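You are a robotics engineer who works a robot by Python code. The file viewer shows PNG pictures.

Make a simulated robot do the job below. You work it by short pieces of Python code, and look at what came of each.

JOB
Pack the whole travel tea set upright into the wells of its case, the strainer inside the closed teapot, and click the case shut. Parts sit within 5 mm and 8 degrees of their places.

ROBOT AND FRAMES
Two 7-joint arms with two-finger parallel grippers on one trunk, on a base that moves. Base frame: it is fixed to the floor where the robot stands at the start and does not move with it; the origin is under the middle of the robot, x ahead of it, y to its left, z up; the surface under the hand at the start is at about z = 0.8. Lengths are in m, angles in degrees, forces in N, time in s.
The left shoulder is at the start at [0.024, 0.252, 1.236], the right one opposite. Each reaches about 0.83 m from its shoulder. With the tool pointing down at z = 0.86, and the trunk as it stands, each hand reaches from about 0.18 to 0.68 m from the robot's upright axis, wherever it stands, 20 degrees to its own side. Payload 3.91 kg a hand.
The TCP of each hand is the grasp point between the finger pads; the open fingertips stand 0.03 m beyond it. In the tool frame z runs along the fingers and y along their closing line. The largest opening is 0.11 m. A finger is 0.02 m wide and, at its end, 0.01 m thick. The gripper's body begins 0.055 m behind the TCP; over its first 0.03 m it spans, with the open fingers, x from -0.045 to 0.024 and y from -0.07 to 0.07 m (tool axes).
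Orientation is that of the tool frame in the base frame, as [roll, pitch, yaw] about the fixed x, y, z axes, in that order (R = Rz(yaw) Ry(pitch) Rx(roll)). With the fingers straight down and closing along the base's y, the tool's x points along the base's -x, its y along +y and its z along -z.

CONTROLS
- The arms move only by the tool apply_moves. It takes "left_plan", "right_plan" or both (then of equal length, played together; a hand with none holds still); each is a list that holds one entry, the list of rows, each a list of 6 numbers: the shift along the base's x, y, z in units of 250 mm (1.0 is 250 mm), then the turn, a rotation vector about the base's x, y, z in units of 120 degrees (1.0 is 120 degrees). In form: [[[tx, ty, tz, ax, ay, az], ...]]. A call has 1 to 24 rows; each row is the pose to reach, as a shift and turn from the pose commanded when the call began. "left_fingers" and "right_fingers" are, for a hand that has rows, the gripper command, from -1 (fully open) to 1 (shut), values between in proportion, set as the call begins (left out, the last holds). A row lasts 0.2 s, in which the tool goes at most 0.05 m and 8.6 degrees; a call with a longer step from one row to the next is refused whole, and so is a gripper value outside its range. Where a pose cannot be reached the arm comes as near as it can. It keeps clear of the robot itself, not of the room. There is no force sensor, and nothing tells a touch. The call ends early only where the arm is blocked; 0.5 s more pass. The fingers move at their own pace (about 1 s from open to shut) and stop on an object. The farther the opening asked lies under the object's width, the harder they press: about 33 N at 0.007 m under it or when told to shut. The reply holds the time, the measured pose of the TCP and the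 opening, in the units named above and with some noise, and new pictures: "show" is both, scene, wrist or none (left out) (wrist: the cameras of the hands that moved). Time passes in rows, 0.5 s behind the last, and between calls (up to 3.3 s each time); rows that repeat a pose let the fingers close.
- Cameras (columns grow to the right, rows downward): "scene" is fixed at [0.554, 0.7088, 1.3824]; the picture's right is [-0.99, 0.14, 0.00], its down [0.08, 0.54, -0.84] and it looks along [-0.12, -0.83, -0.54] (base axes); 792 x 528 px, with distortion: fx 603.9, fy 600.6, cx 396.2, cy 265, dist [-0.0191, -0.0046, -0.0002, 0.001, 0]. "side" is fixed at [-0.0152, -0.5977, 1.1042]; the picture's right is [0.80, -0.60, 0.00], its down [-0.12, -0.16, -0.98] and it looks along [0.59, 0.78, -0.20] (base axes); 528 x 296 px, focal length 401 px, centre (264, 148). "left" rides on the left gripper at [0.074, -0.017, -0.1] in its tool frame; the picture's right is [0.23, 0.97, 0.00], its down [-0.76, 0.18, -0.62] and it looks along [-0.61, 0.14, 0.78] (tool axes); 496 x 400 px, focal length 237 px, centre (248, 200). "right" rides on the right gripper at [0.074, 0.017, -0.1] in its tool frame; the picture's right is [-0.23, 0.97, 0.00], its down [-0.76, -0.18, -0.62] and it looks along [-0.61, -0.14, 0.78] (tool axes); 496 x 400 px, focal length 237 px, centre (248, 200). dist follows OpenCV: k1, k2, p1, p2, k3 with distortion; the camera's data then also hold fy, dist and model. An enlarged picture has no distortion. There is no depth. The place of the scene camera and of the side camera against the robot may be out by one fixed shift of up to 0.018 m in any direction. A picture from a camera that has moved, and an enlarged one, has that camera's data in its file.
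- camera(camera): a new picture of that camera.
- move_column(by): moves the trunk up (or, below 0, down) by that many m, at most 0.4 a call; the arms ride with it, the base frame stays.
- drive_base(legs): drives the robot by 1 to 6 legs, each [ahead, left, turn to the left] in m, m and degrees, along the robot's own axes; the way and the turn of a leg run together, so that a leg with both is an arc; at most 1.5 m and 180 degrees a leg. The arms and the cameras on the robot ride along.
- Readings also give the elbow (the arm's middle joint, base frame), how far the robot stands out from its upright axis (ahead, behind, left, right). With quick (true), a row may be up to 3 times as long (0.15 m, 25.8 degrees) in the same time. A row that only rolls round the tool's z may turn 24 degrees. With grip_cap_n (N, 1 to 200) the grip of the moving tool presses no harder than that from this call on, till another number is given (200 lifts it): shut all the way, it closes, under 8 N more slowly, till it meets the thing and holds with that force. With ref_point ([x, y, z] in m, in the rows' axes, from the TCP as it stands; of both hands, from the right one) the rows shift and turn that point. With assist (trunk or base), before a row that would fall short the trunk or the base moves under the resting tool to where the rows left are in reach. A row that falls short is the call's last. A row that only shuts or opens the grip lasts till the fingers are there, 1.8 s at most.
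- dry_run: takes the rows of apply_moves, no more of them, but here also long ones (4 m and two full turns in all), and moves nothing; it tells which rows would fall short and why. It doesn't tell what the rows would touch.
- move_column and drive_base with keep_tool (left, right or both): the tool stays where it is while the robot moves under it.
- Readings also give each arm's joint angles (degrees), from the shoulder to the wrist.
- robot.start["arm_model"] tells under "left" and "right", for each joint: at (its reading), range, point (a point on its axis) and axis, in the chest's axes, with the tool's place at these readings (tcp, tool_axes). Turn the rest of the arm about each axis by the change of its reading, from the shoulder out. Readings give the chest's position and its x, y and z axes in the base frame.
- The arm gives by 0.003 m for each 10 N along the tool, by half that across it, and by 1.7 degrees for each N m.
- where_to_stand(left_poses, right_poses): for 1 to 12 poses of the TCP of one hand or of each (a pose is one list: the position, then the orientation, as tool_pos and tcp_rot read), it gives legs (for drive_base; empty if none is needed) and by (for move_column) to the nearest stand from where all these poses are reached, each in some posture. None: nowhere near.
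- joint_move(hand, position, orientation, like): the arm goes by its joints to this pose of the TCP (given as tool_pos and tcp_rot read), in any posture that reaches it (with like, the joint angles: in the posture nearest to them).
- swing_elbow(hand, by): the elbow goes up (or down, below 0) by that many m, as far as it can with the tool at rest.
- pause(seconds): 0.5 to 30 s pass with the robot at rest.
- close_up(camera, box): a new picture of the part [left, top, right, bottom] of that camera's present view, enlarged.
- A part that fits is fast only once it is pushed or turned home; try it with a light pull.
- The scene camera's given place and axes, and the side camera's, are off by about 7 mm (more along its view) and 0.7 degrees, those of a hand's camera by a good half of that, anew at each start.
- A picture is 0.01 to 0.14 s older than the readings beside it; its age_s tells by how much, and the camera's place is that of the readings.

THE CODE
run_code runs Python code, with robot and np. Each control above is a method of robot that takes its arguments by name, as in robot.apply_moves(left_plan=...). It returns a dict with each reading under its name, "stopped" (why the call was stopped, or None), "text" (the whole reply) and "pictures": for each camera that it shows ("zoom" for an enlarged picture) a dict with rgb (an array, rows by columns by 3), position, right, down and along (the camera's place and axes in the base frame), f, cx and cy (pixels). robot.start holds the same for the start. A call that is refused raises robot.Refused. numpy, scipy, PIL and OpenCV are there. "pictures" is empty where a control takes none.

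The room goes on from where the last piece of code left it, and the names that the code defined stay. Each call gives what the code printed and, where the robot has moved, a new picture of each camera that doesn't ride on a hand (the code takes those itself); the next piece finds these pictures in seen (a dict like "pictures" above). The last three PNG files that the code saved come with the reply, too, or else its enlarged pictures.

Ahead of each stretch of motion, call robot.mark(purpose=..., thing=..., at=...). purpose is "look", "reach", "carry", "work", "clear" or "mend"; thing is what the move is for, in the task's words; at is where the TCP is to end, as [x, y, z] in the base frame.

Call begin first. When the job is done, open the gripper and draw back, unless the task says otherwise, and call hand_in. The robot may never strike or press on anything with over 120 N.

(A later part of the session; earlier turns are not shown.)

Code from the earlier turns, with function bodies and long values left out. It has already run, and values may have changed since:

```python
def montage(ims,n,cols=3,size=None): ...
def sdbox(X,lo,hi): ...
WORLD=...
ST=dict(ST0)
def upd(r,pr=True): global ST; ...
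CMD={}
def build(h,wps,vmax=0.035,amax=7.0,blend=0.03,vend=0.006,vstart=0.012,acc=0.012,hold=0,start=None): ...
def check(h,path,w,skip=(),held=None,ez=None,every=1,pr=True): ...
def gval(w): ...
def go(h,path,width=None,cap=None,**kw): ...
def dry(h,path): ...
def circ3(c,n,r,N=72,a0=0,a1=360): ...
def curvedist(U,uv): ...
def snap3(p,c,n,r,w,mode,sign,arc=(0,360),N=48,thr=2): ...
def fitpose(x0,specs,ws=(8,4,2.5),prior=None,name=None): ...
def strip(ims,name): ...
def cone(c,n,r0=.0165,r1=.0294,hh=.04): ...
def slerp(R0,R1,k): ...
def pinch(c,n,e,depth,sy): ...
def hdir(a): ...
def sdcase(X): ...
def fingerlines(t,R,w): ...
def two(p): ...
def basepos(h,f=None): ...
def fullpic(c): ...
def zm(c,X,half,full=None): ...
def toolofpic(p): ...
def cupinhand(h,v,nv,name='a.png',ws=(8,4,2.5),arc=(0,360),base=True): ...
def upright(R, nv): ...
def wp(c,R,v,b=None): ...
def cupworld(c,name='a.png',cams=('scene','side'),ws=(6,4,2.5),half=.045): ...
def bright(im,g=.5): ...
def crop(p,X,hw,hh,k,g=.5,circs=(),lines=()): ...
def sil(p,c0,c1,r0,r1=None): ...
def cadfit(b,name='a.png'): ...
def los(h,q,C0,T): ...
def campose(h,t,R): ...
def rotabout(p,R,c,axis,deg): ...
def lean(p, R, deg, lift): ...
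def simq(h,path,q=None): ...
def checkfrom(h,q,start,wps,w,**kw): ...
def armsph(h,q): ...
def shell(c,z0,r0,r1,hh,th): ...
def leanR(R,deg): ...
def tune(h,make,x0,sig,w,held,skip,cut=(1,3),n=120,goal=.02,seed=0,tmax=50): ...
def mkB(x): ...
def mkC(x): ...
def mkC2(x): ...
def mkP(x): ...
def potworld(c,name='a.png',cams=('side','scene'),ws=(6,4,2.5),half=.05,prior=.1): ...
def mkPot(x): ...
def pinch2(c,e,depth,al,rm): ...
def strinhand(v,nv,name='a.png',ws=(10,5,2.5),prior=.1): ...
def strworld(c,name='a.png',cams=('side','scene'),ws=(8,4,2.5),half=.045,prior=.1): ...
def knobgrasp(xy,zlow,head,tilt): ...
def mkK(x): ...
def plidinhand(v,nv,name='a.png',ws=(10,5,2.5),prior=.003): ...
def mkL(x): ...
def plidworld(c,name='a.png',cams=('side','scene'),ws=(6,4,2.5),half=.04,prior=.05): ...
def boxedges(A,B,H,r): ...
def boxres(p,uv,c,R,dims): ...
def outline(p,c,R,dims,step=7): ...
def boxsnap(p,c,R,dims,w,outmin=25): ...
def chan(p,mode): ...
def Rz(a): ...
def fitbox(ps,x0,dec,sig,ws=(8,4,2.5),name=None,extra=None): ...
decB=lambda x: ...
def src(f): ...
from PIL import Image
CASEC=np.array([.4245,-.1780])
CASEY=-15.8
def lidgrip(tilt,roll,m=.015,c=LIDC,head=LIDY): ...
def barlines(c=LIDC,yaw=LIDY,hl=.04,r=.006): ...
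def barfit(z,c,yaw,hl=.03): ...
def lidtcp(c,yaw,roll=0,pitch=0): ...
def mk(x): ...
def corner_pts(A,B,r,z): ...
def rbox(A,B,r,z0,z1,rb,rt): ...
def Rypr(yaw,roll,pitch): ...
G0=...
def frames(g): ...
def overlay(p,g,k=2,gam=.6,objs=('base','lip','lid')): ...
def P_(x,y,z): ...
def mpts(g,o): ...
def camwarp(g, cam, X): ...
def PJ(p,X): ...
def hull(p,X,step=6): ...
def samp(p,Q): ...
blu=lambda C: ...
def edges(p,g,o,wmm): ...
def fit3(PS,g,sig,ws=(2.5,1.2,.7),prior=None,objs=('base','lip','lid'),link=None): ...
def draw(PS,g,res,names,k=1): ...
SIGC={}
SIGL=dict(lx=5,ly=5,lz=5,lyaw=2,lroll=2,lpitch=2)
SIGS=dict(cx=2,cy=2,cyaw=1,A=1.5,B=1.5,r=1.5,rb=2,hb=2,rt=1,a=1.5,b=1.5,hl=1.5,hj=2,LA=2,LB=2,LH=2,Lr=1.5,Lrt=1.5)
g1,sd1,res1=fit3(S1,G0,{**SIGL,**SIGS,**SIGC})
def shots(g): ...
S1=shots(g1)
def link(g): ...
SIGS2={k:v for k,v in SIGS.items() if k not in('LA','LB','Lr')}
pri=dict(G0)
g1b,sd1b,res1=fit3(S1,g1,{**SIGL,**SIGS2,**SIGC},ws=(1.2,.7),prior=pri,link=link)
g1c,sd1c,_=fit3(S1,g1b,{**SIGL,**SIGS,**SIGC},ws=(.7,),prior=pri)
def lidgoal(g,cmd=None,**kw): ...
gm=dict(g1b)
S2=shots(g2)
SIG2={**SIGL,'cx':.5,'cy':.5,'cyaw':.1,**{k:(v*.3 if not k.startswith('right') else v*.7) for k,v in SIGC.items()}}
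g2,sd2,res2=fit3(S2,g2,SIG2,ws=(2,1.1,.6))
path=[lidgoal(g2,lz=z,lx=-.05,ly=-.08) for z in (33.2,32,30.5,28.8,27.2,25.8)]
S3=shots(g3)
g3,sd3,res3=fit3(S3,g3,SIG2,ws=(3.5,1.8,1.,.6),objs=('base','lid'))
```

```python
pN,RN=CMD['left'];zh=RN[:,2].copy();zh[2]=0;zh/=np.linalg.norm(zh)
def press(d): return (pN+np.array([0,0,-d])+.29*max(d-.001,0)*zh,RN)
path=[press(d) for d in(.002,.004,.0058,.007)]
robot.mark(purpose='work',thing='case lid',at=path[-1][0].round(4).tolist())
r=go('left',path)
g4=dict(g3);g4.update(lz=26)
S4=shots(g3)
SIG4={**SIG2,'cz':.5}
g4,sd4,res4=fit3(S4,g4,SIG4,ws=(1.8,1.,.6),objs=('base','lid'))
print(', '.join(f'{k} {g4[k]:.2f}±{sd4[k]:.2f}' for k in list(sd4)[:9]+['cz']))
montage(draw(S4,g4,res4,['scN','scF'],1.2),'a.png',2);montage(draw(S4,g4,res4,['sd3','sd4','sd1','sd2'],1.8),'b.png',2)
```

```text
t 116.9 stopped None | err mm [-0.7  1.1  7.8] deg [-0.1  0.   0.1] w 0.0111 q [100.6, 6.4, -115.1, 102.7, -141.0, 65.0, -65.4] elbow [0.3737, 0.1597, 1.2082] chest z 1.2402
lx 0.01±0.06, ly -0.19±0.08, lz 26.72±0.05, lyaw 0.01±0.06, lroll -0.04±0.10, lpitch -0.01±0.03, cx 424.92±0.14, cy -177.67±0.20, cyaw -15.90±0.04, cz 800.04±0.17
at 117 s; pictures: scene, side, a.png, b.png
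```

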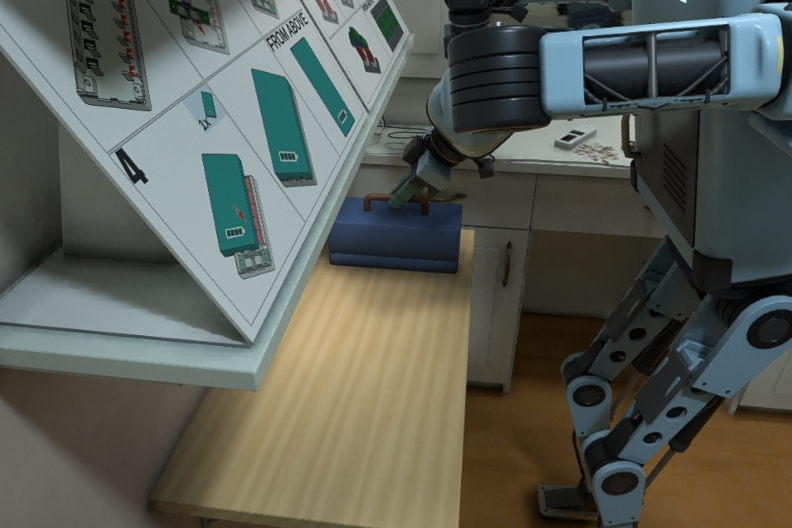

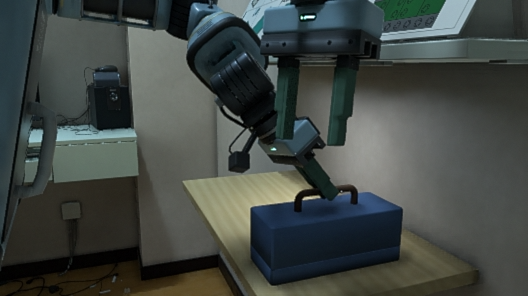

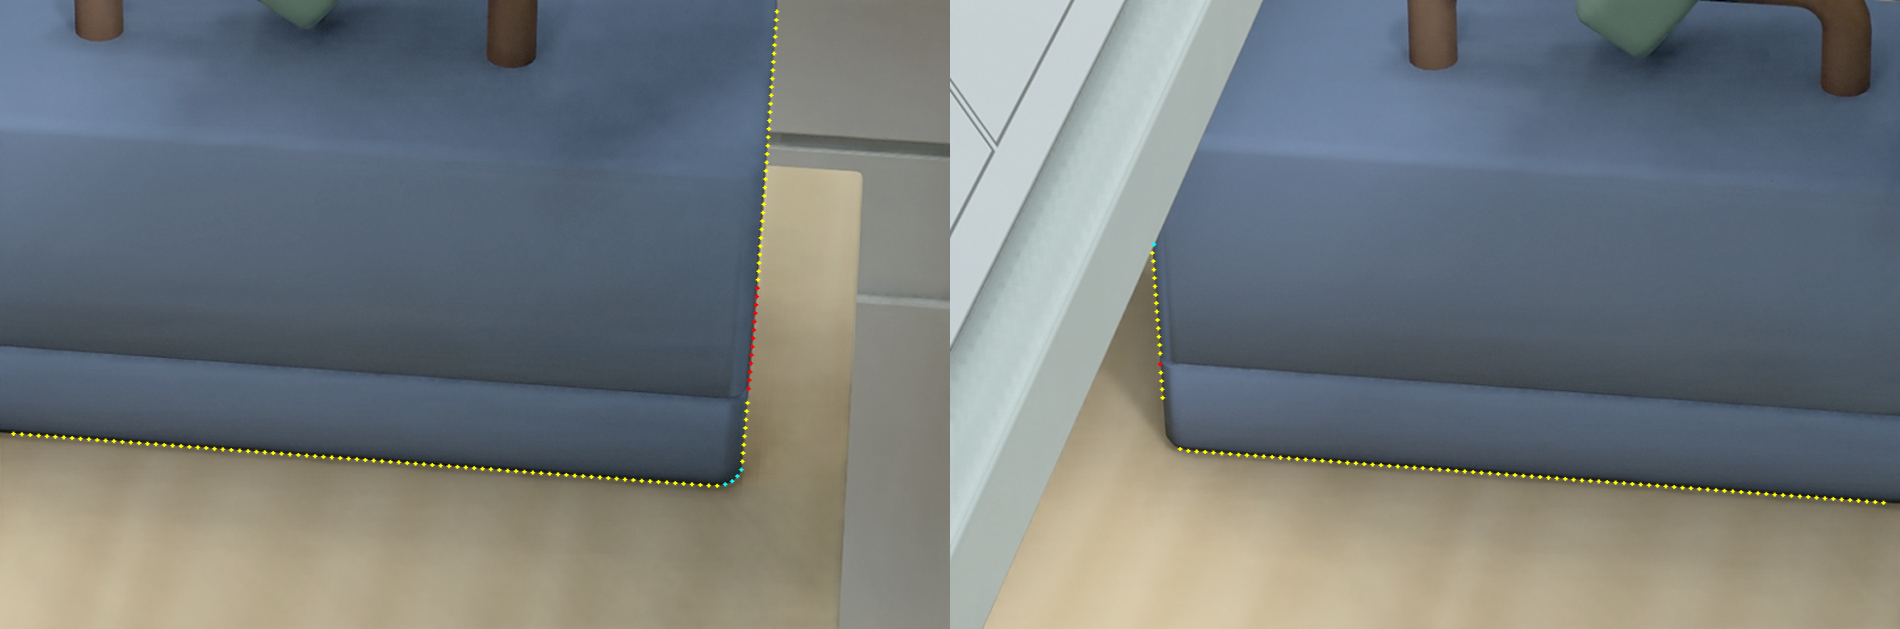

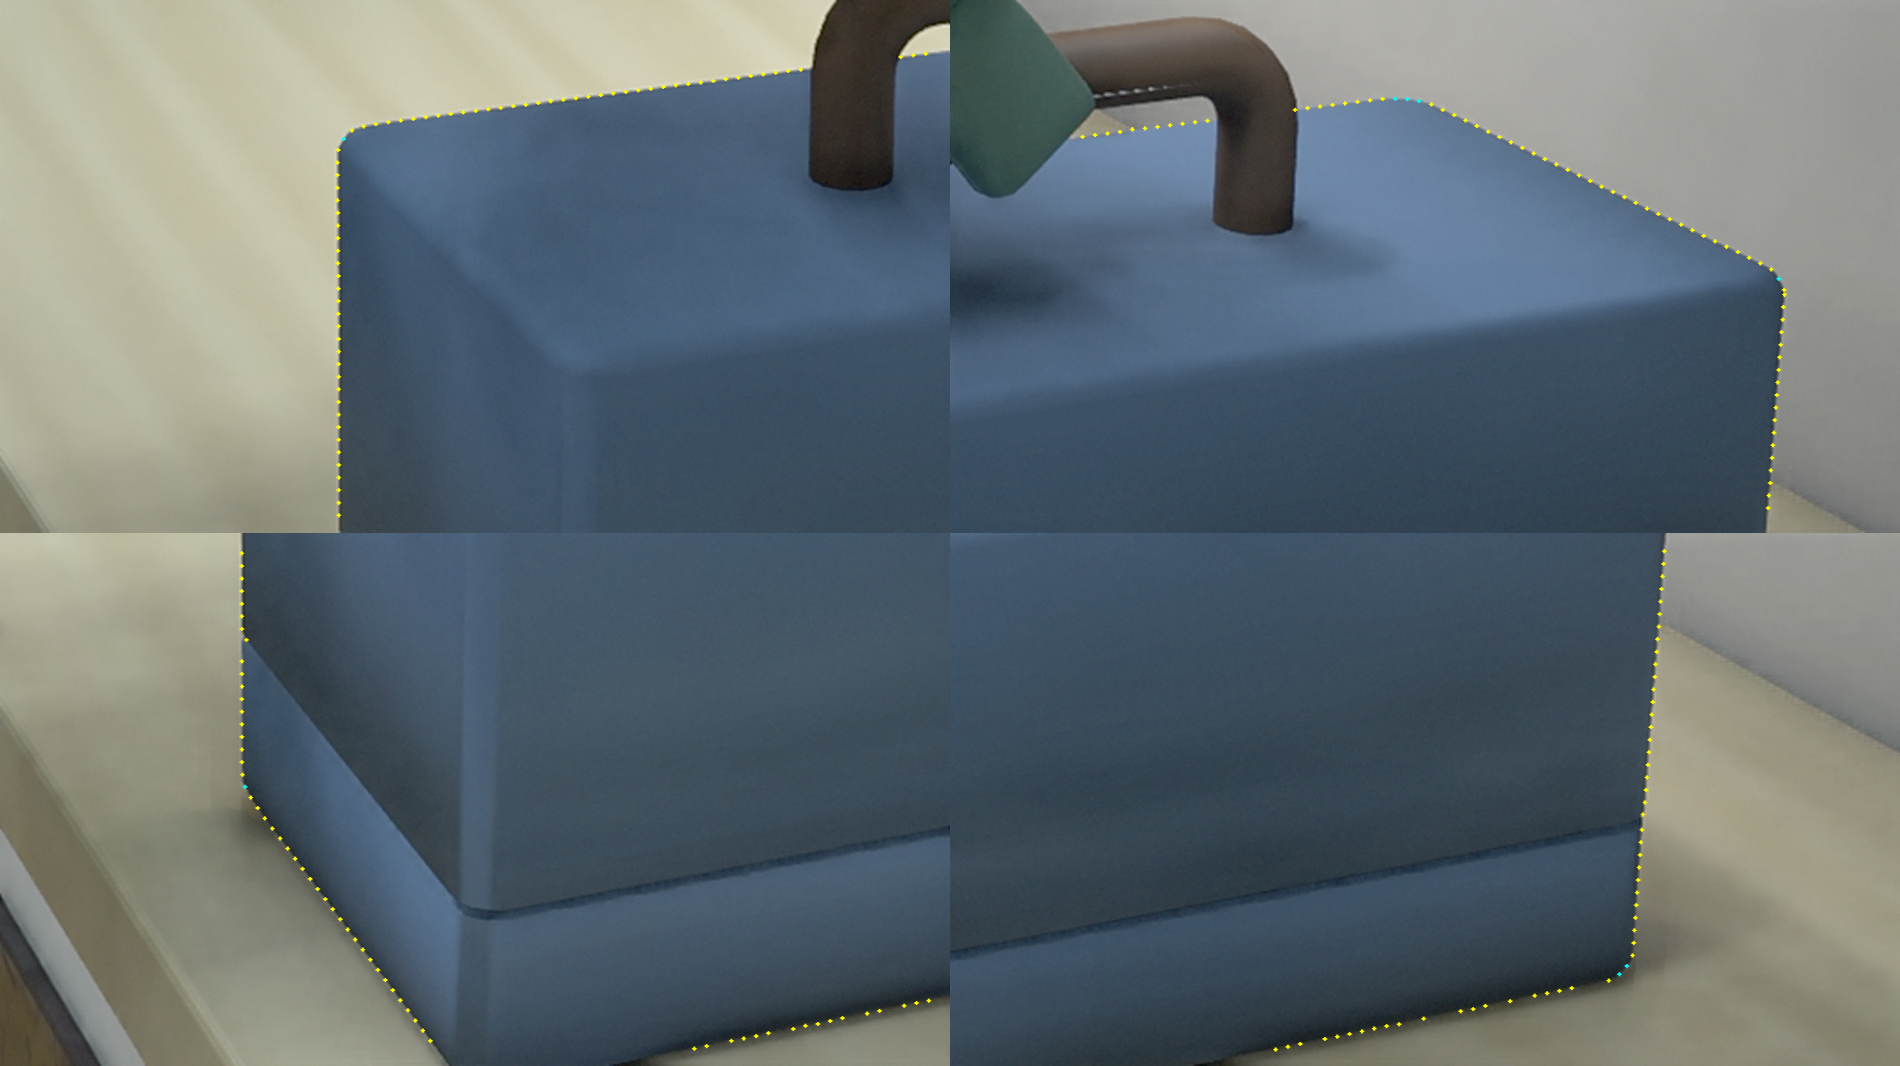

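```python
path=[press(.004),press(.001),press(-.0015),press(-.0034)]
robot.mark(purpose='work',thing='case lid',at=path[-1][0].round(4).tolist())
r=go('left',path)
g5=dict(g4);g5.update(lz=27.2,cz=800.6)
S5=shots(g3)
SIG5={**SIG2,'cz':3}
g5,sd5,res5=fit3(S5,g5,SIG5,ws=(2.5,1.4,.7),objs=('base','lid'))
print(', '.join(f'{k} {g5[k]:.2f}±{sd5[k]:.2f}' for k in list(sd5)[:9]+['cz']))
montage(draw(S5,g5,res5,['scN','scF'],1.2),'a.png',2);montage(draw(S4,g4,[],['sd1','sd2'],1.8)+draw(S5,g5,[],['sd1','sd2'],1.8),'b.png',2)
```

```text
t 117.9 stopped None | err mm [ 0.2 -1.3 -1.9] deg [-0.1  0.   0.1] w 0.0111 q [100.8, 6.4, -115.0, 103.3, -141.1, 65.6, -65.0] elbow [0.3745, 0.1579, 1.2081] chest z 1.2394
lx 0.13±0.07, ly 0.18±0.09, lz 27.01±0.06, lyaw 0.02±0.06, lroll 0.03±0.12, lpitch -0.00±0.03, cx 424.15±0.15, cy -177.94±0.21, cyaw -15.83±0.05, cz 800.19±0.18
at 118 s; pictures: scene, side, a.png, b.png
```

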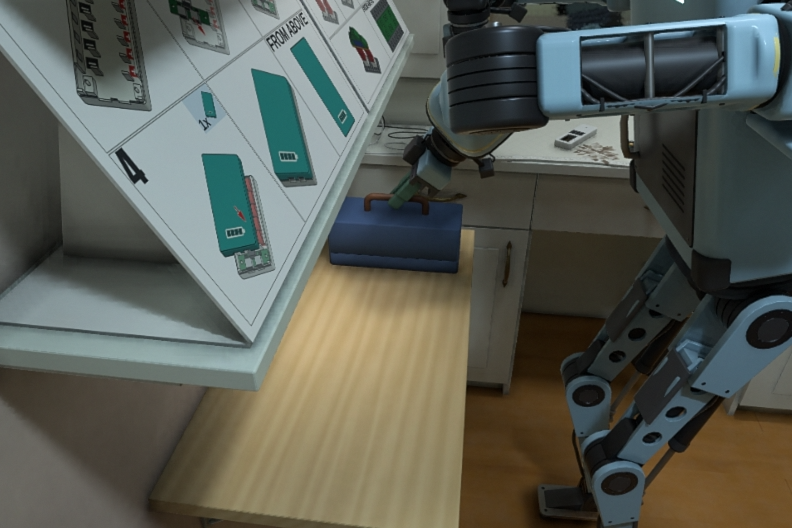

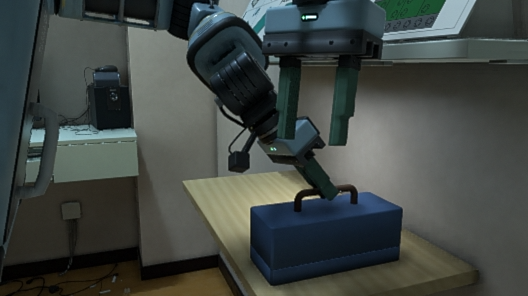

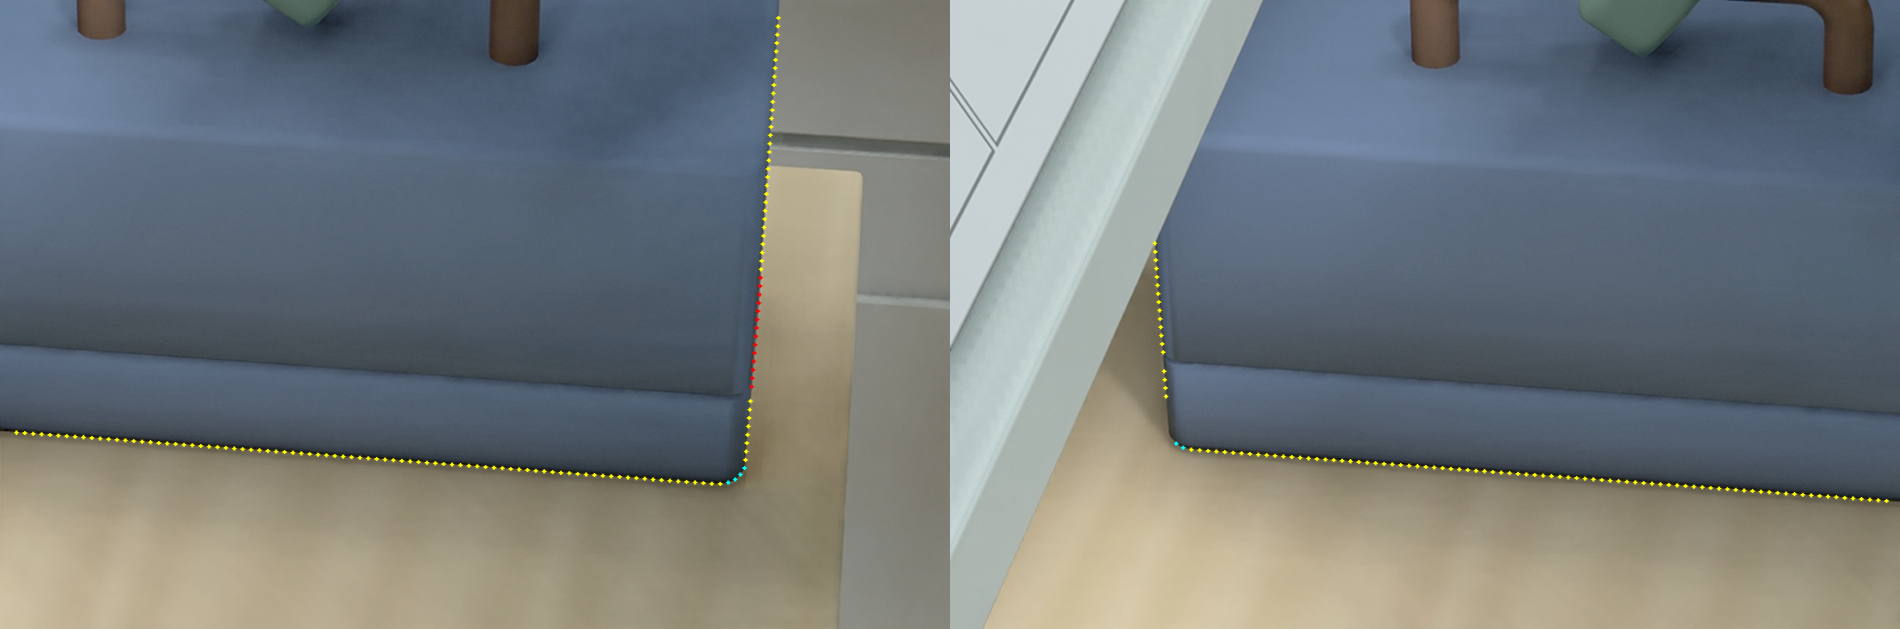

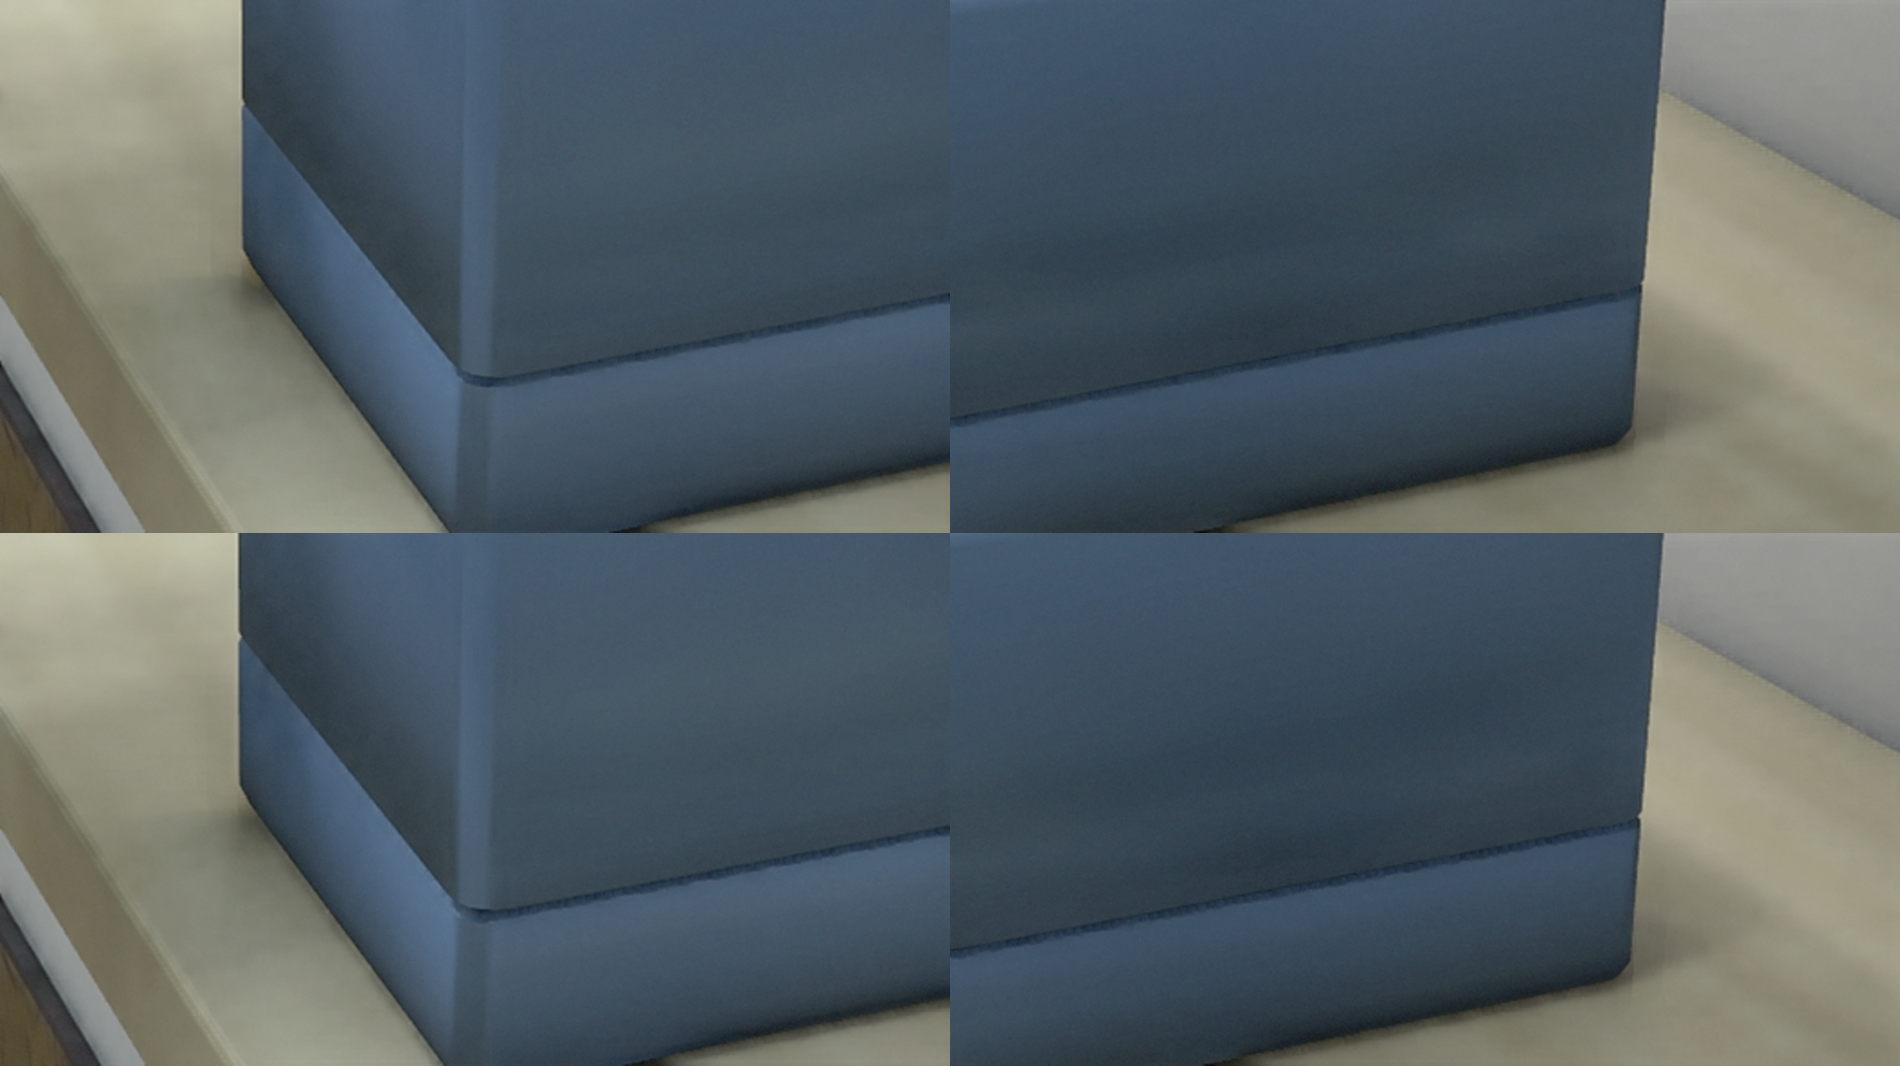

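```python
path=[press(-.0048),press(-.006)]
robot.mark(purpose='work',thing='case lid',at=path[-1][0].round(4).tolist())
r=go('left',path)
g6=dict(g5);g6.update(lz=28,cz=801.4)
S6=shots(g3)
g6,sd6,res6=fit3(S6,g6,SIG5,ws=(2.8,1.4,.7),objs=('base','lid'))
print(', '.join(f'{k} {g6[k]:.2f}±{sd6[k]:.2f}' for k in list(sd6)[:9]+['cz']))
montage(draw(S6,g6,res6,['scN','scF'],1.2),'a.png',2);montage(draw(S4,g4,[],['sd1','sd2'],1.8)+draw(S6,g6,[],['sd1','sd2'],1.8),'b.png',2)
```

```text
t 118.4 stopped None | err mm [-0.3 -0.9 -1.2] deg [0.  0.1 0. ] w 0.0111 q [101.2, 6.5, -114.7, 103.4, -140.2, 65.5, -65.5] elbow [0.3736, 0.1599, 1.2122] chest z 1.2396
lx 0.19±0.07, ly 0.41±0.10, lz 26.15±0.07, lyaw -0.16±0.07, lroll 0.12±0.12, lpitch 0.18±0.04, cx 424.05±0.15, cy -178.48±0.21, cyaw -15.80±0.05, cz 805.44±0.18
at 118 s; pictures: scene, side, a.png, b.png
```

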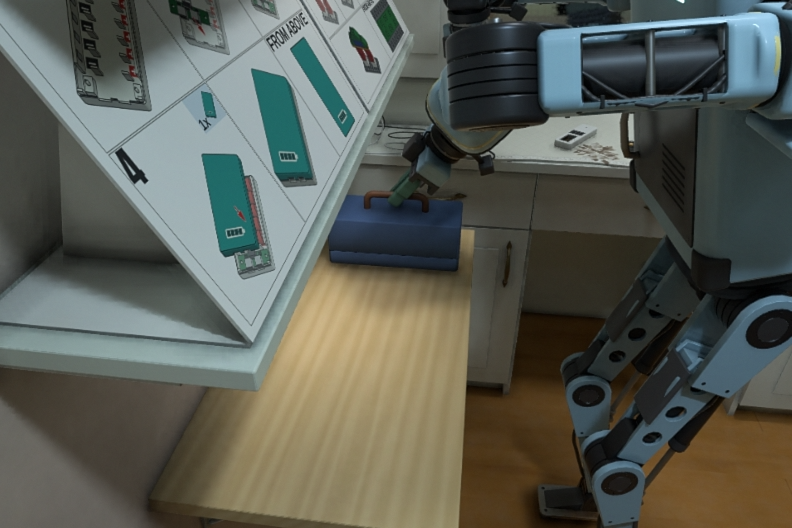

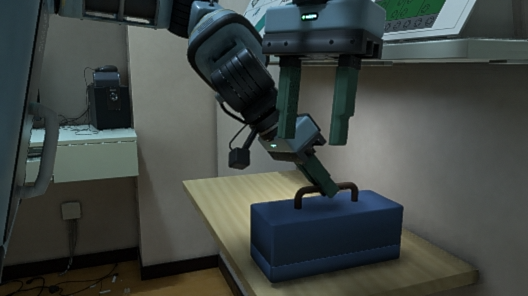

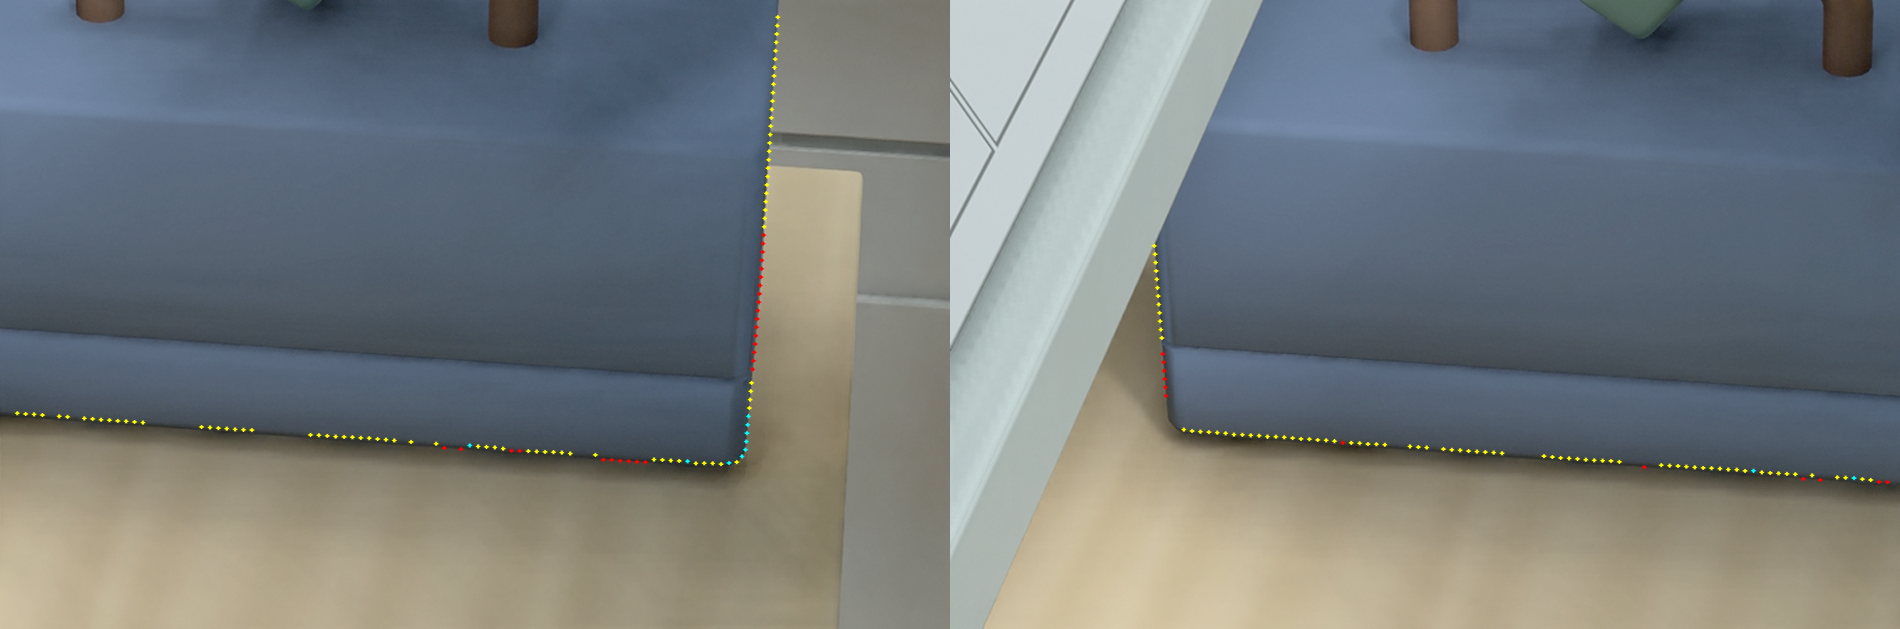

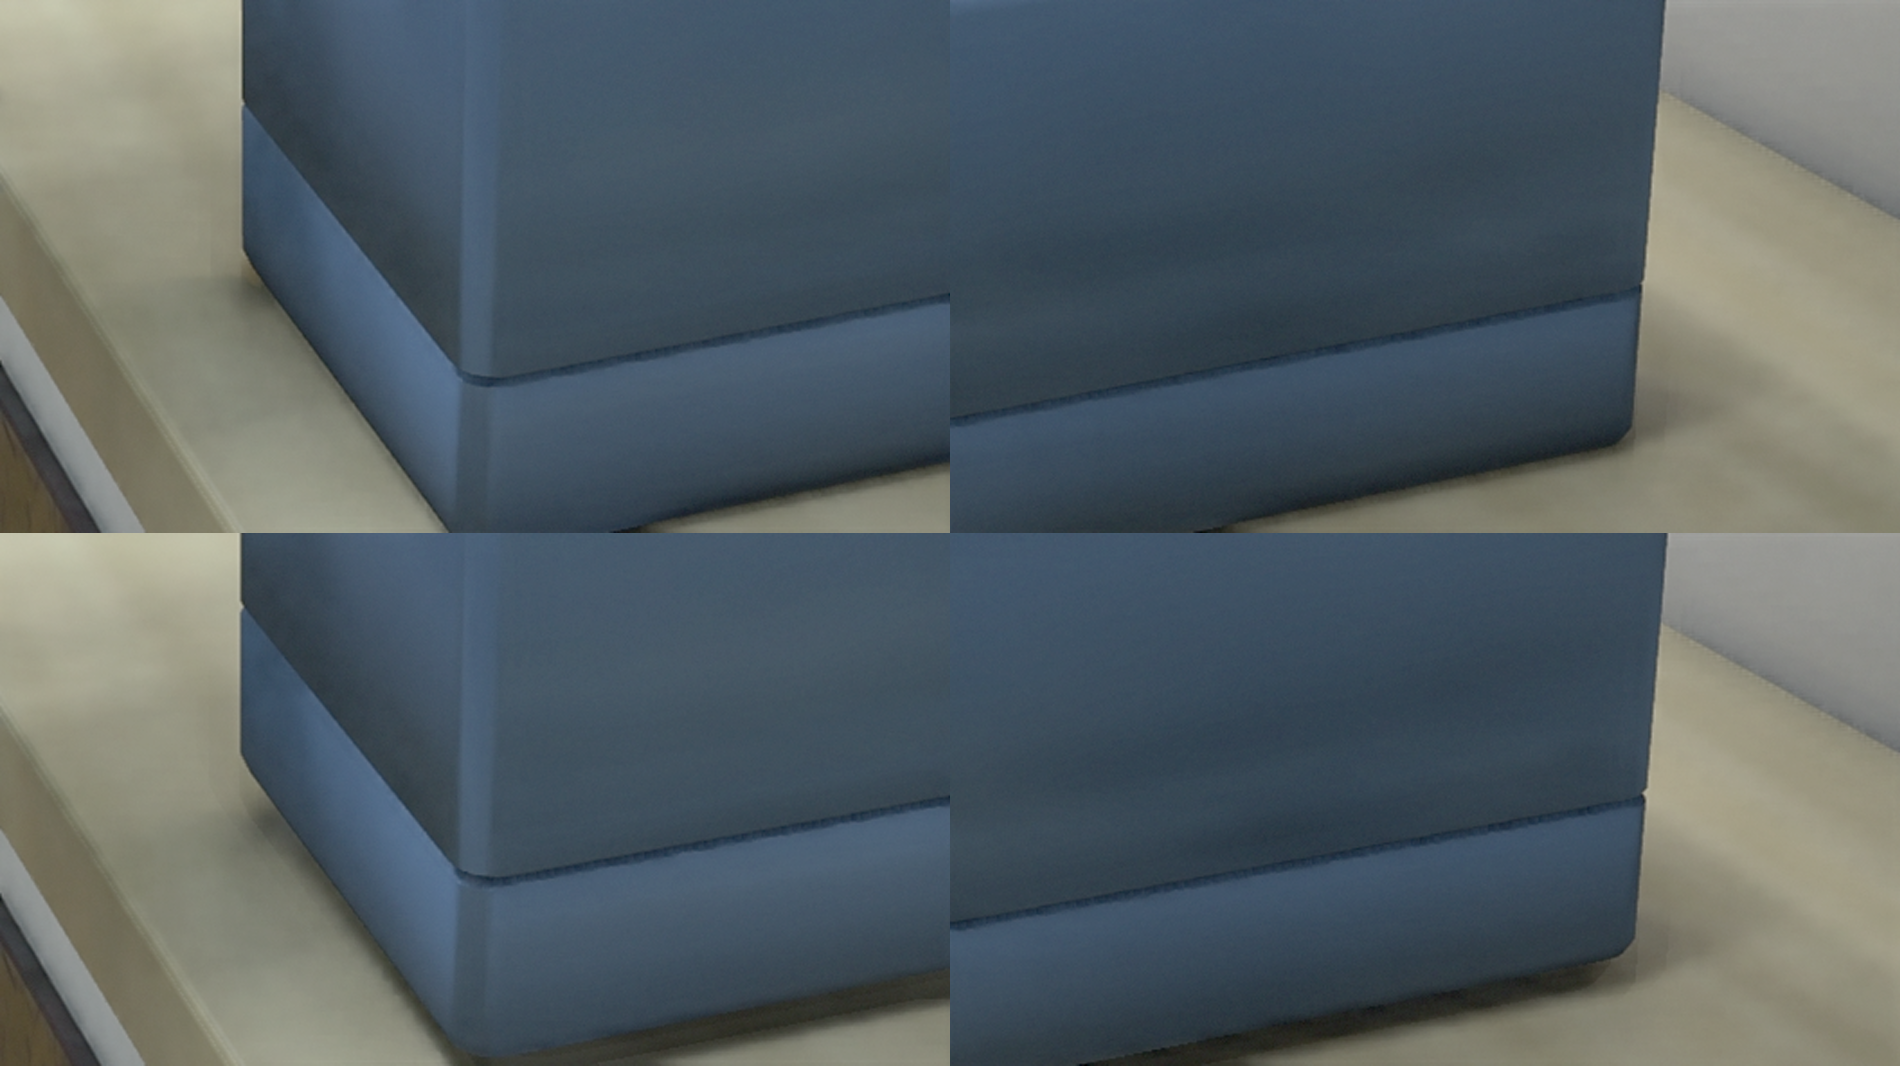

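```python
path=[press(d) for d in(-.0042,-.0025,-.001,.0002,.001)]
robot.mark(purpose='work',thing='case lid',at=path[-1][0].round(4).tolist())
r=go('left',path)
g7=dict(g4);g7.update(cx=424.2,cy=-178.2)
S7=shots(g3)
g7,sd7,res7=fit3(S7,g7,{**SIG5,'cx':2,'cy':2,'cyaw':.5},ws=(2.,1.,.6),objs=('base','lid'))
print(', '.join(f'{k} {g7[k]:.2f}±{sd7[k]:.2f}' for k in list(sd7)[:9]+['cz']))
if abs(g7['cz']-800)<.6:
    pe=pN-RN[:,2]*.045;pf=pe+np.array([0,0,.045])-.085*hdir(CASEY)+.03*hdir(CASEY+90)
    robot.mark(purpose='clear',thing='case lid',at=pf.round(4).tolist())
    a=robot.apply_moves(left_plan=[[[0,0,0,0,0,0]]],left_fingers=gval(.036));upd(a,False);print(a['t'],a['stopped'],ST['left_width'])
    (c,Rc),_=frames(g7)
    WORLD['closed']=lambda X:sdbox((X-c)@Rc,np.array([-.112,-.047,0]),np.array([.112,.047,.0895]))
    WORLD['bar']=lambda X:sdbox((X-c)@Rc,np.array([-.057,-.006,.0895]),np.array([.057,.006,.125]))
    back=build('left',[(pe,RN,.025),(pf,RN)],vmax=.035,vstart=.01,acc=.01)
    check('left',back,.036);check('left',back[2:],.08);dry('left',back)
```

```text
t 119.7 stopped None | err mm [-0.3 -0.6  2. ] deg [-0.1  0.1 -0. ] w 0.0111 q [100.6, 6.5, -115.0, 103.2, -141.2, 65.3, -65.1] elbow [0.3735, 0.1591, 1.2083] chest z 1.2403
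lx 0.13±0.06, ly 0.17±0.08, lz 27.01±0.05, lyaw 0.02±0.06, lroll -0.07±0.10, lpitch -0.01±0.03, cx 424.09±0.15, cy -178.20±0.22, cyaw -15.98±0.05, cz 800.09±0.18
120.2 None 0.0359
8 rows; margin 12; end q [ 109.   12. -110.  132. -137.   83.  -54.] elbow [0.378 0.193 1.257] 
   fing/bar 10@0, fing/closed 13@0, fing/knob 31@0, fing/cupA 32@0, body/bar 43@0, fing/pot 47@0, body/other 53@3
6 rows; margin 12; end q [ 109.   12. -110.  132. -137.   83.  -54.] elbow [0.378 0.193 1.257] 
   fing/bar 34@0, fing/closed 44@0, fing/knob 50@0, body/other 53@1, body/shelf 66@0, fing/pot 72@0, fing/cupA 76@0
dry: every row is in reach
at 120 s; pictures: scene, side, 654_zoom.png, 655_zoom.png, 656_zoom.png
```

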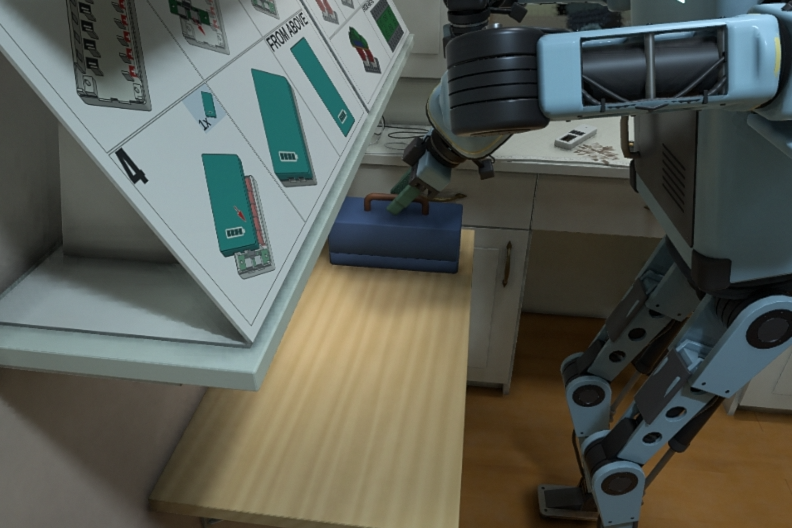

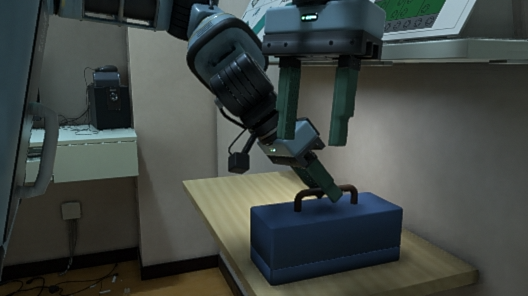

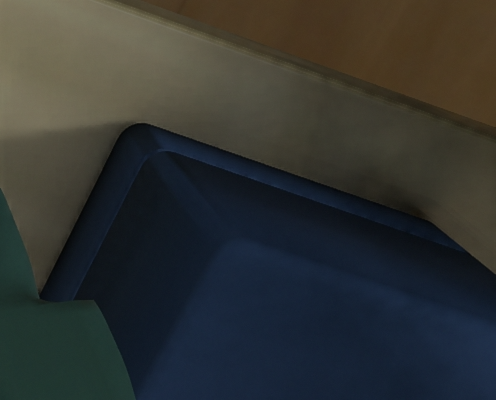

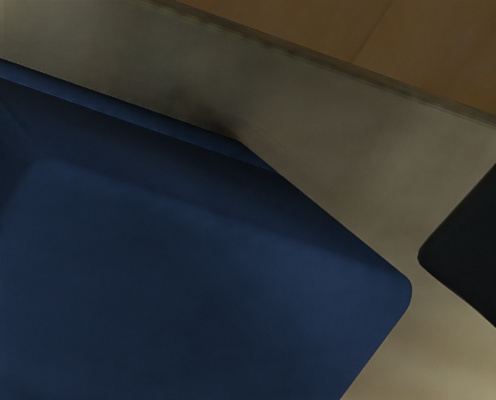

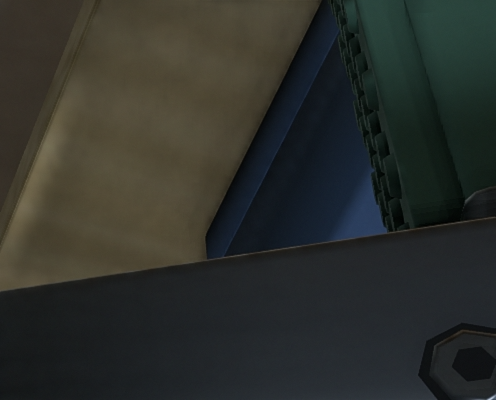

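```python
robot.mark(purpose='clear',thing='case lid',at=pf.round(4).tolist())
r=go('left',back,width=.07)
S8=shots(g3)
g8,sd8,res8=fit3(S8,g7,{**SIG5,'cx':2,'cy':2,'cyaw':.5},ws=(1.5,.6),objs=('base','lid'))
print(', '.join(f'{k} {g8[k]:.2f}±{sd8[k]:.2f}' for k in list(sd8)[:9]+['cz']))
Image.fromarray(bright(zm('scene',np.r_[CASEC,.86],.16)['rgb'],.6)).resize((1584,1056),Image.LANCZOS).save('a.png')
Image.fromarray(bright(zm('side',np.r_[CASEC,.86],.15)['rgb'],.6)).resize((1584,888),Image.LANCZOS).save('b.png')
```

```text
t 122.2 stopped None | err mm [ 1.3 -0.5 -1.1] deg [-0.1  0.1  0.1] w 0.0698 q [108.8, 12.5, -110.8, 132.0, -137.2, 82.2, -53.5] elbow [0.3786, 0.1952, 1.26] chest z 1.2405
lx 0.12±0.06, ly 0.16±0.08, lz 27.01±0.05, lyaw 0.02±0.06, lroll -0.06±0.10, lpitch -0.01±0.03, cx 424.11±0.15, cy -178.19±0.22, cyaw -15.99±0.05, cz 800.10±0.18
at 122 s; pictures: scene, side, a.png, b.png
```

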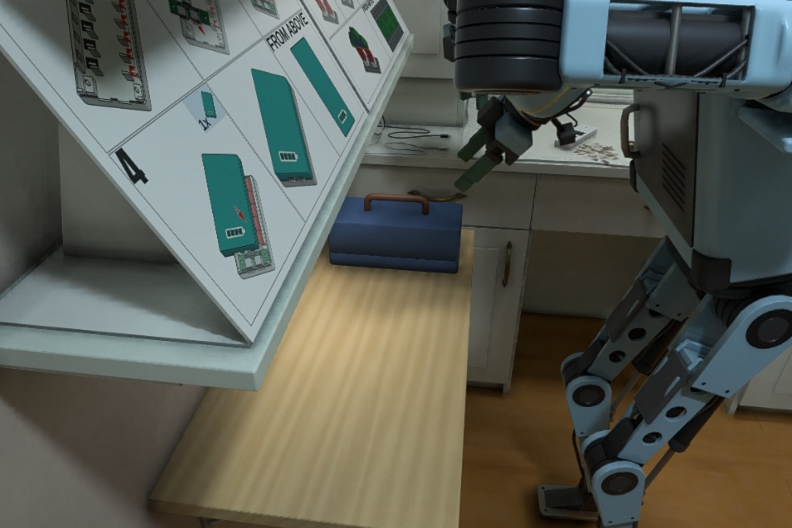

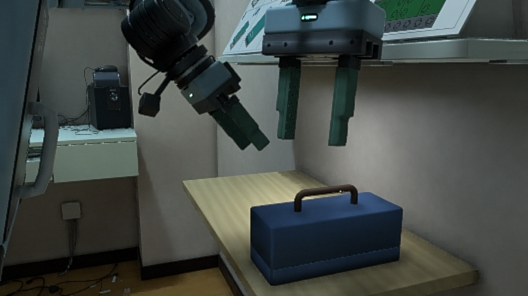

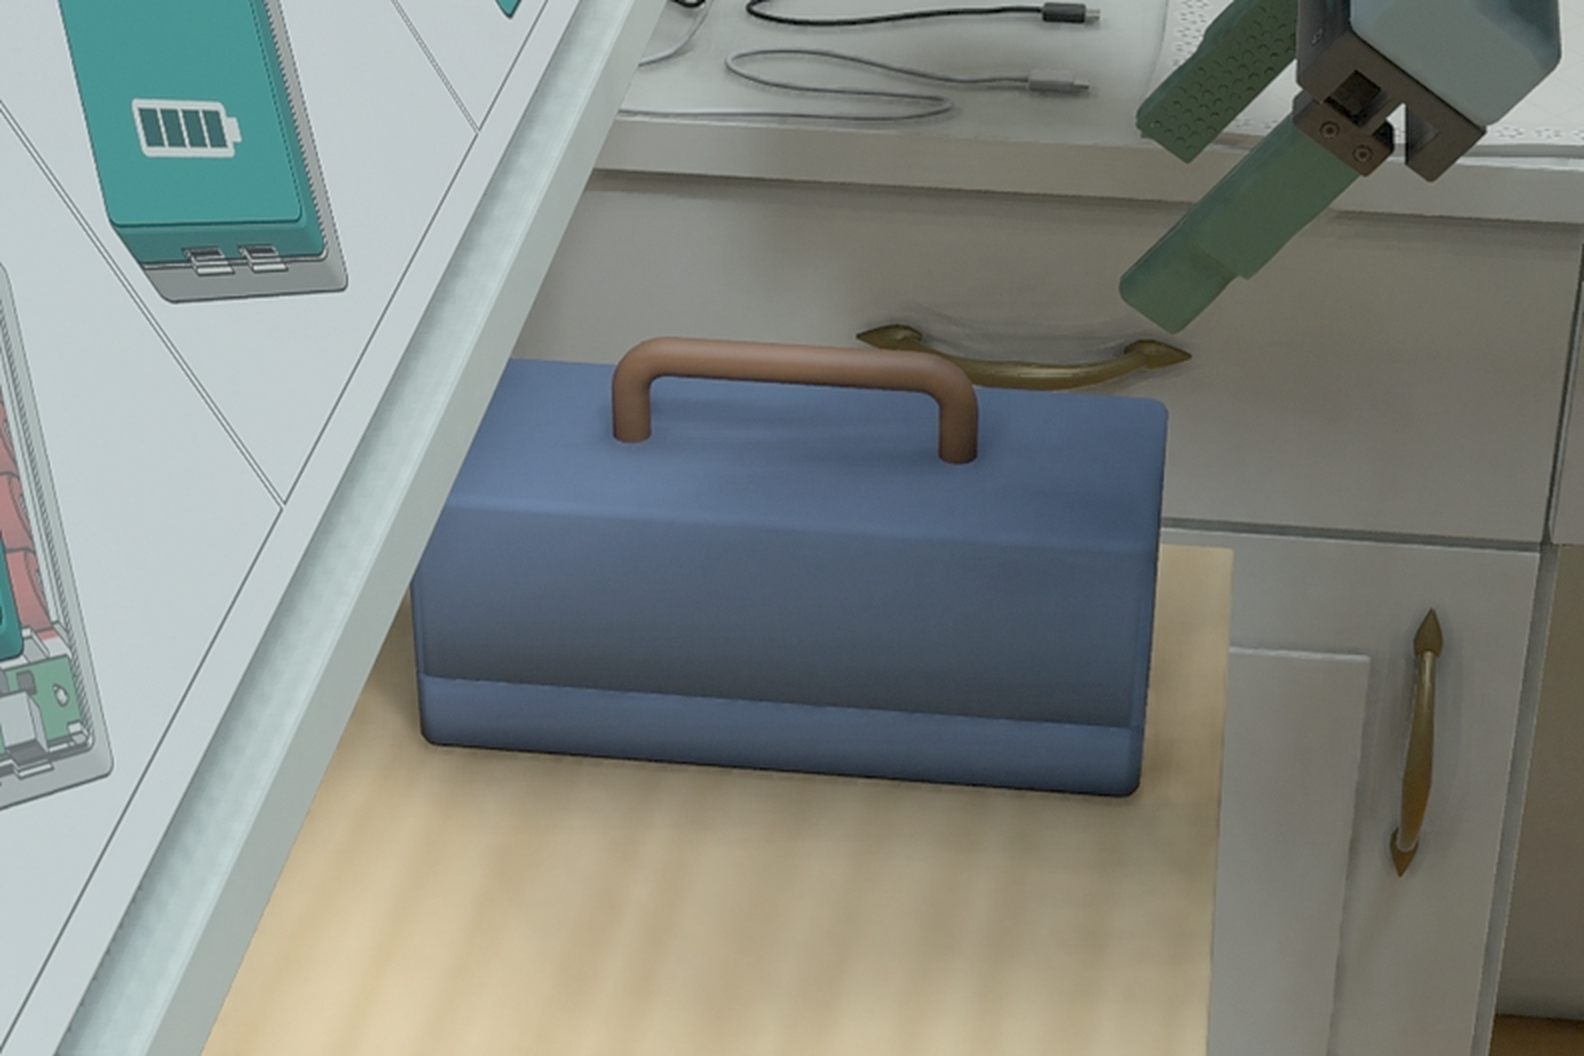

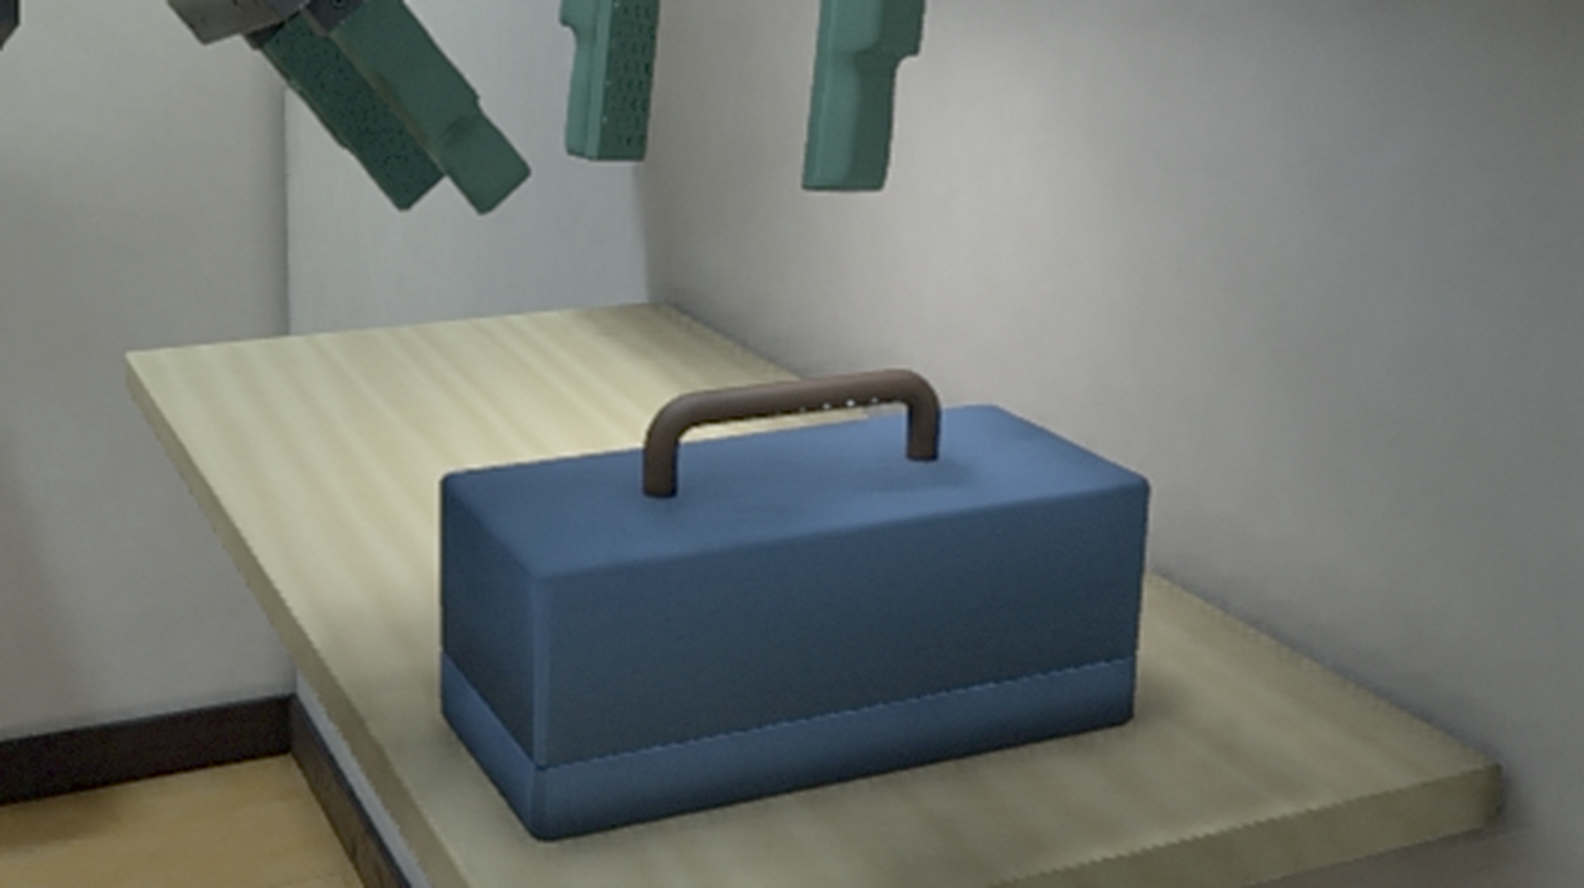

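Request:
hand_in()

```text
Handed in.
```

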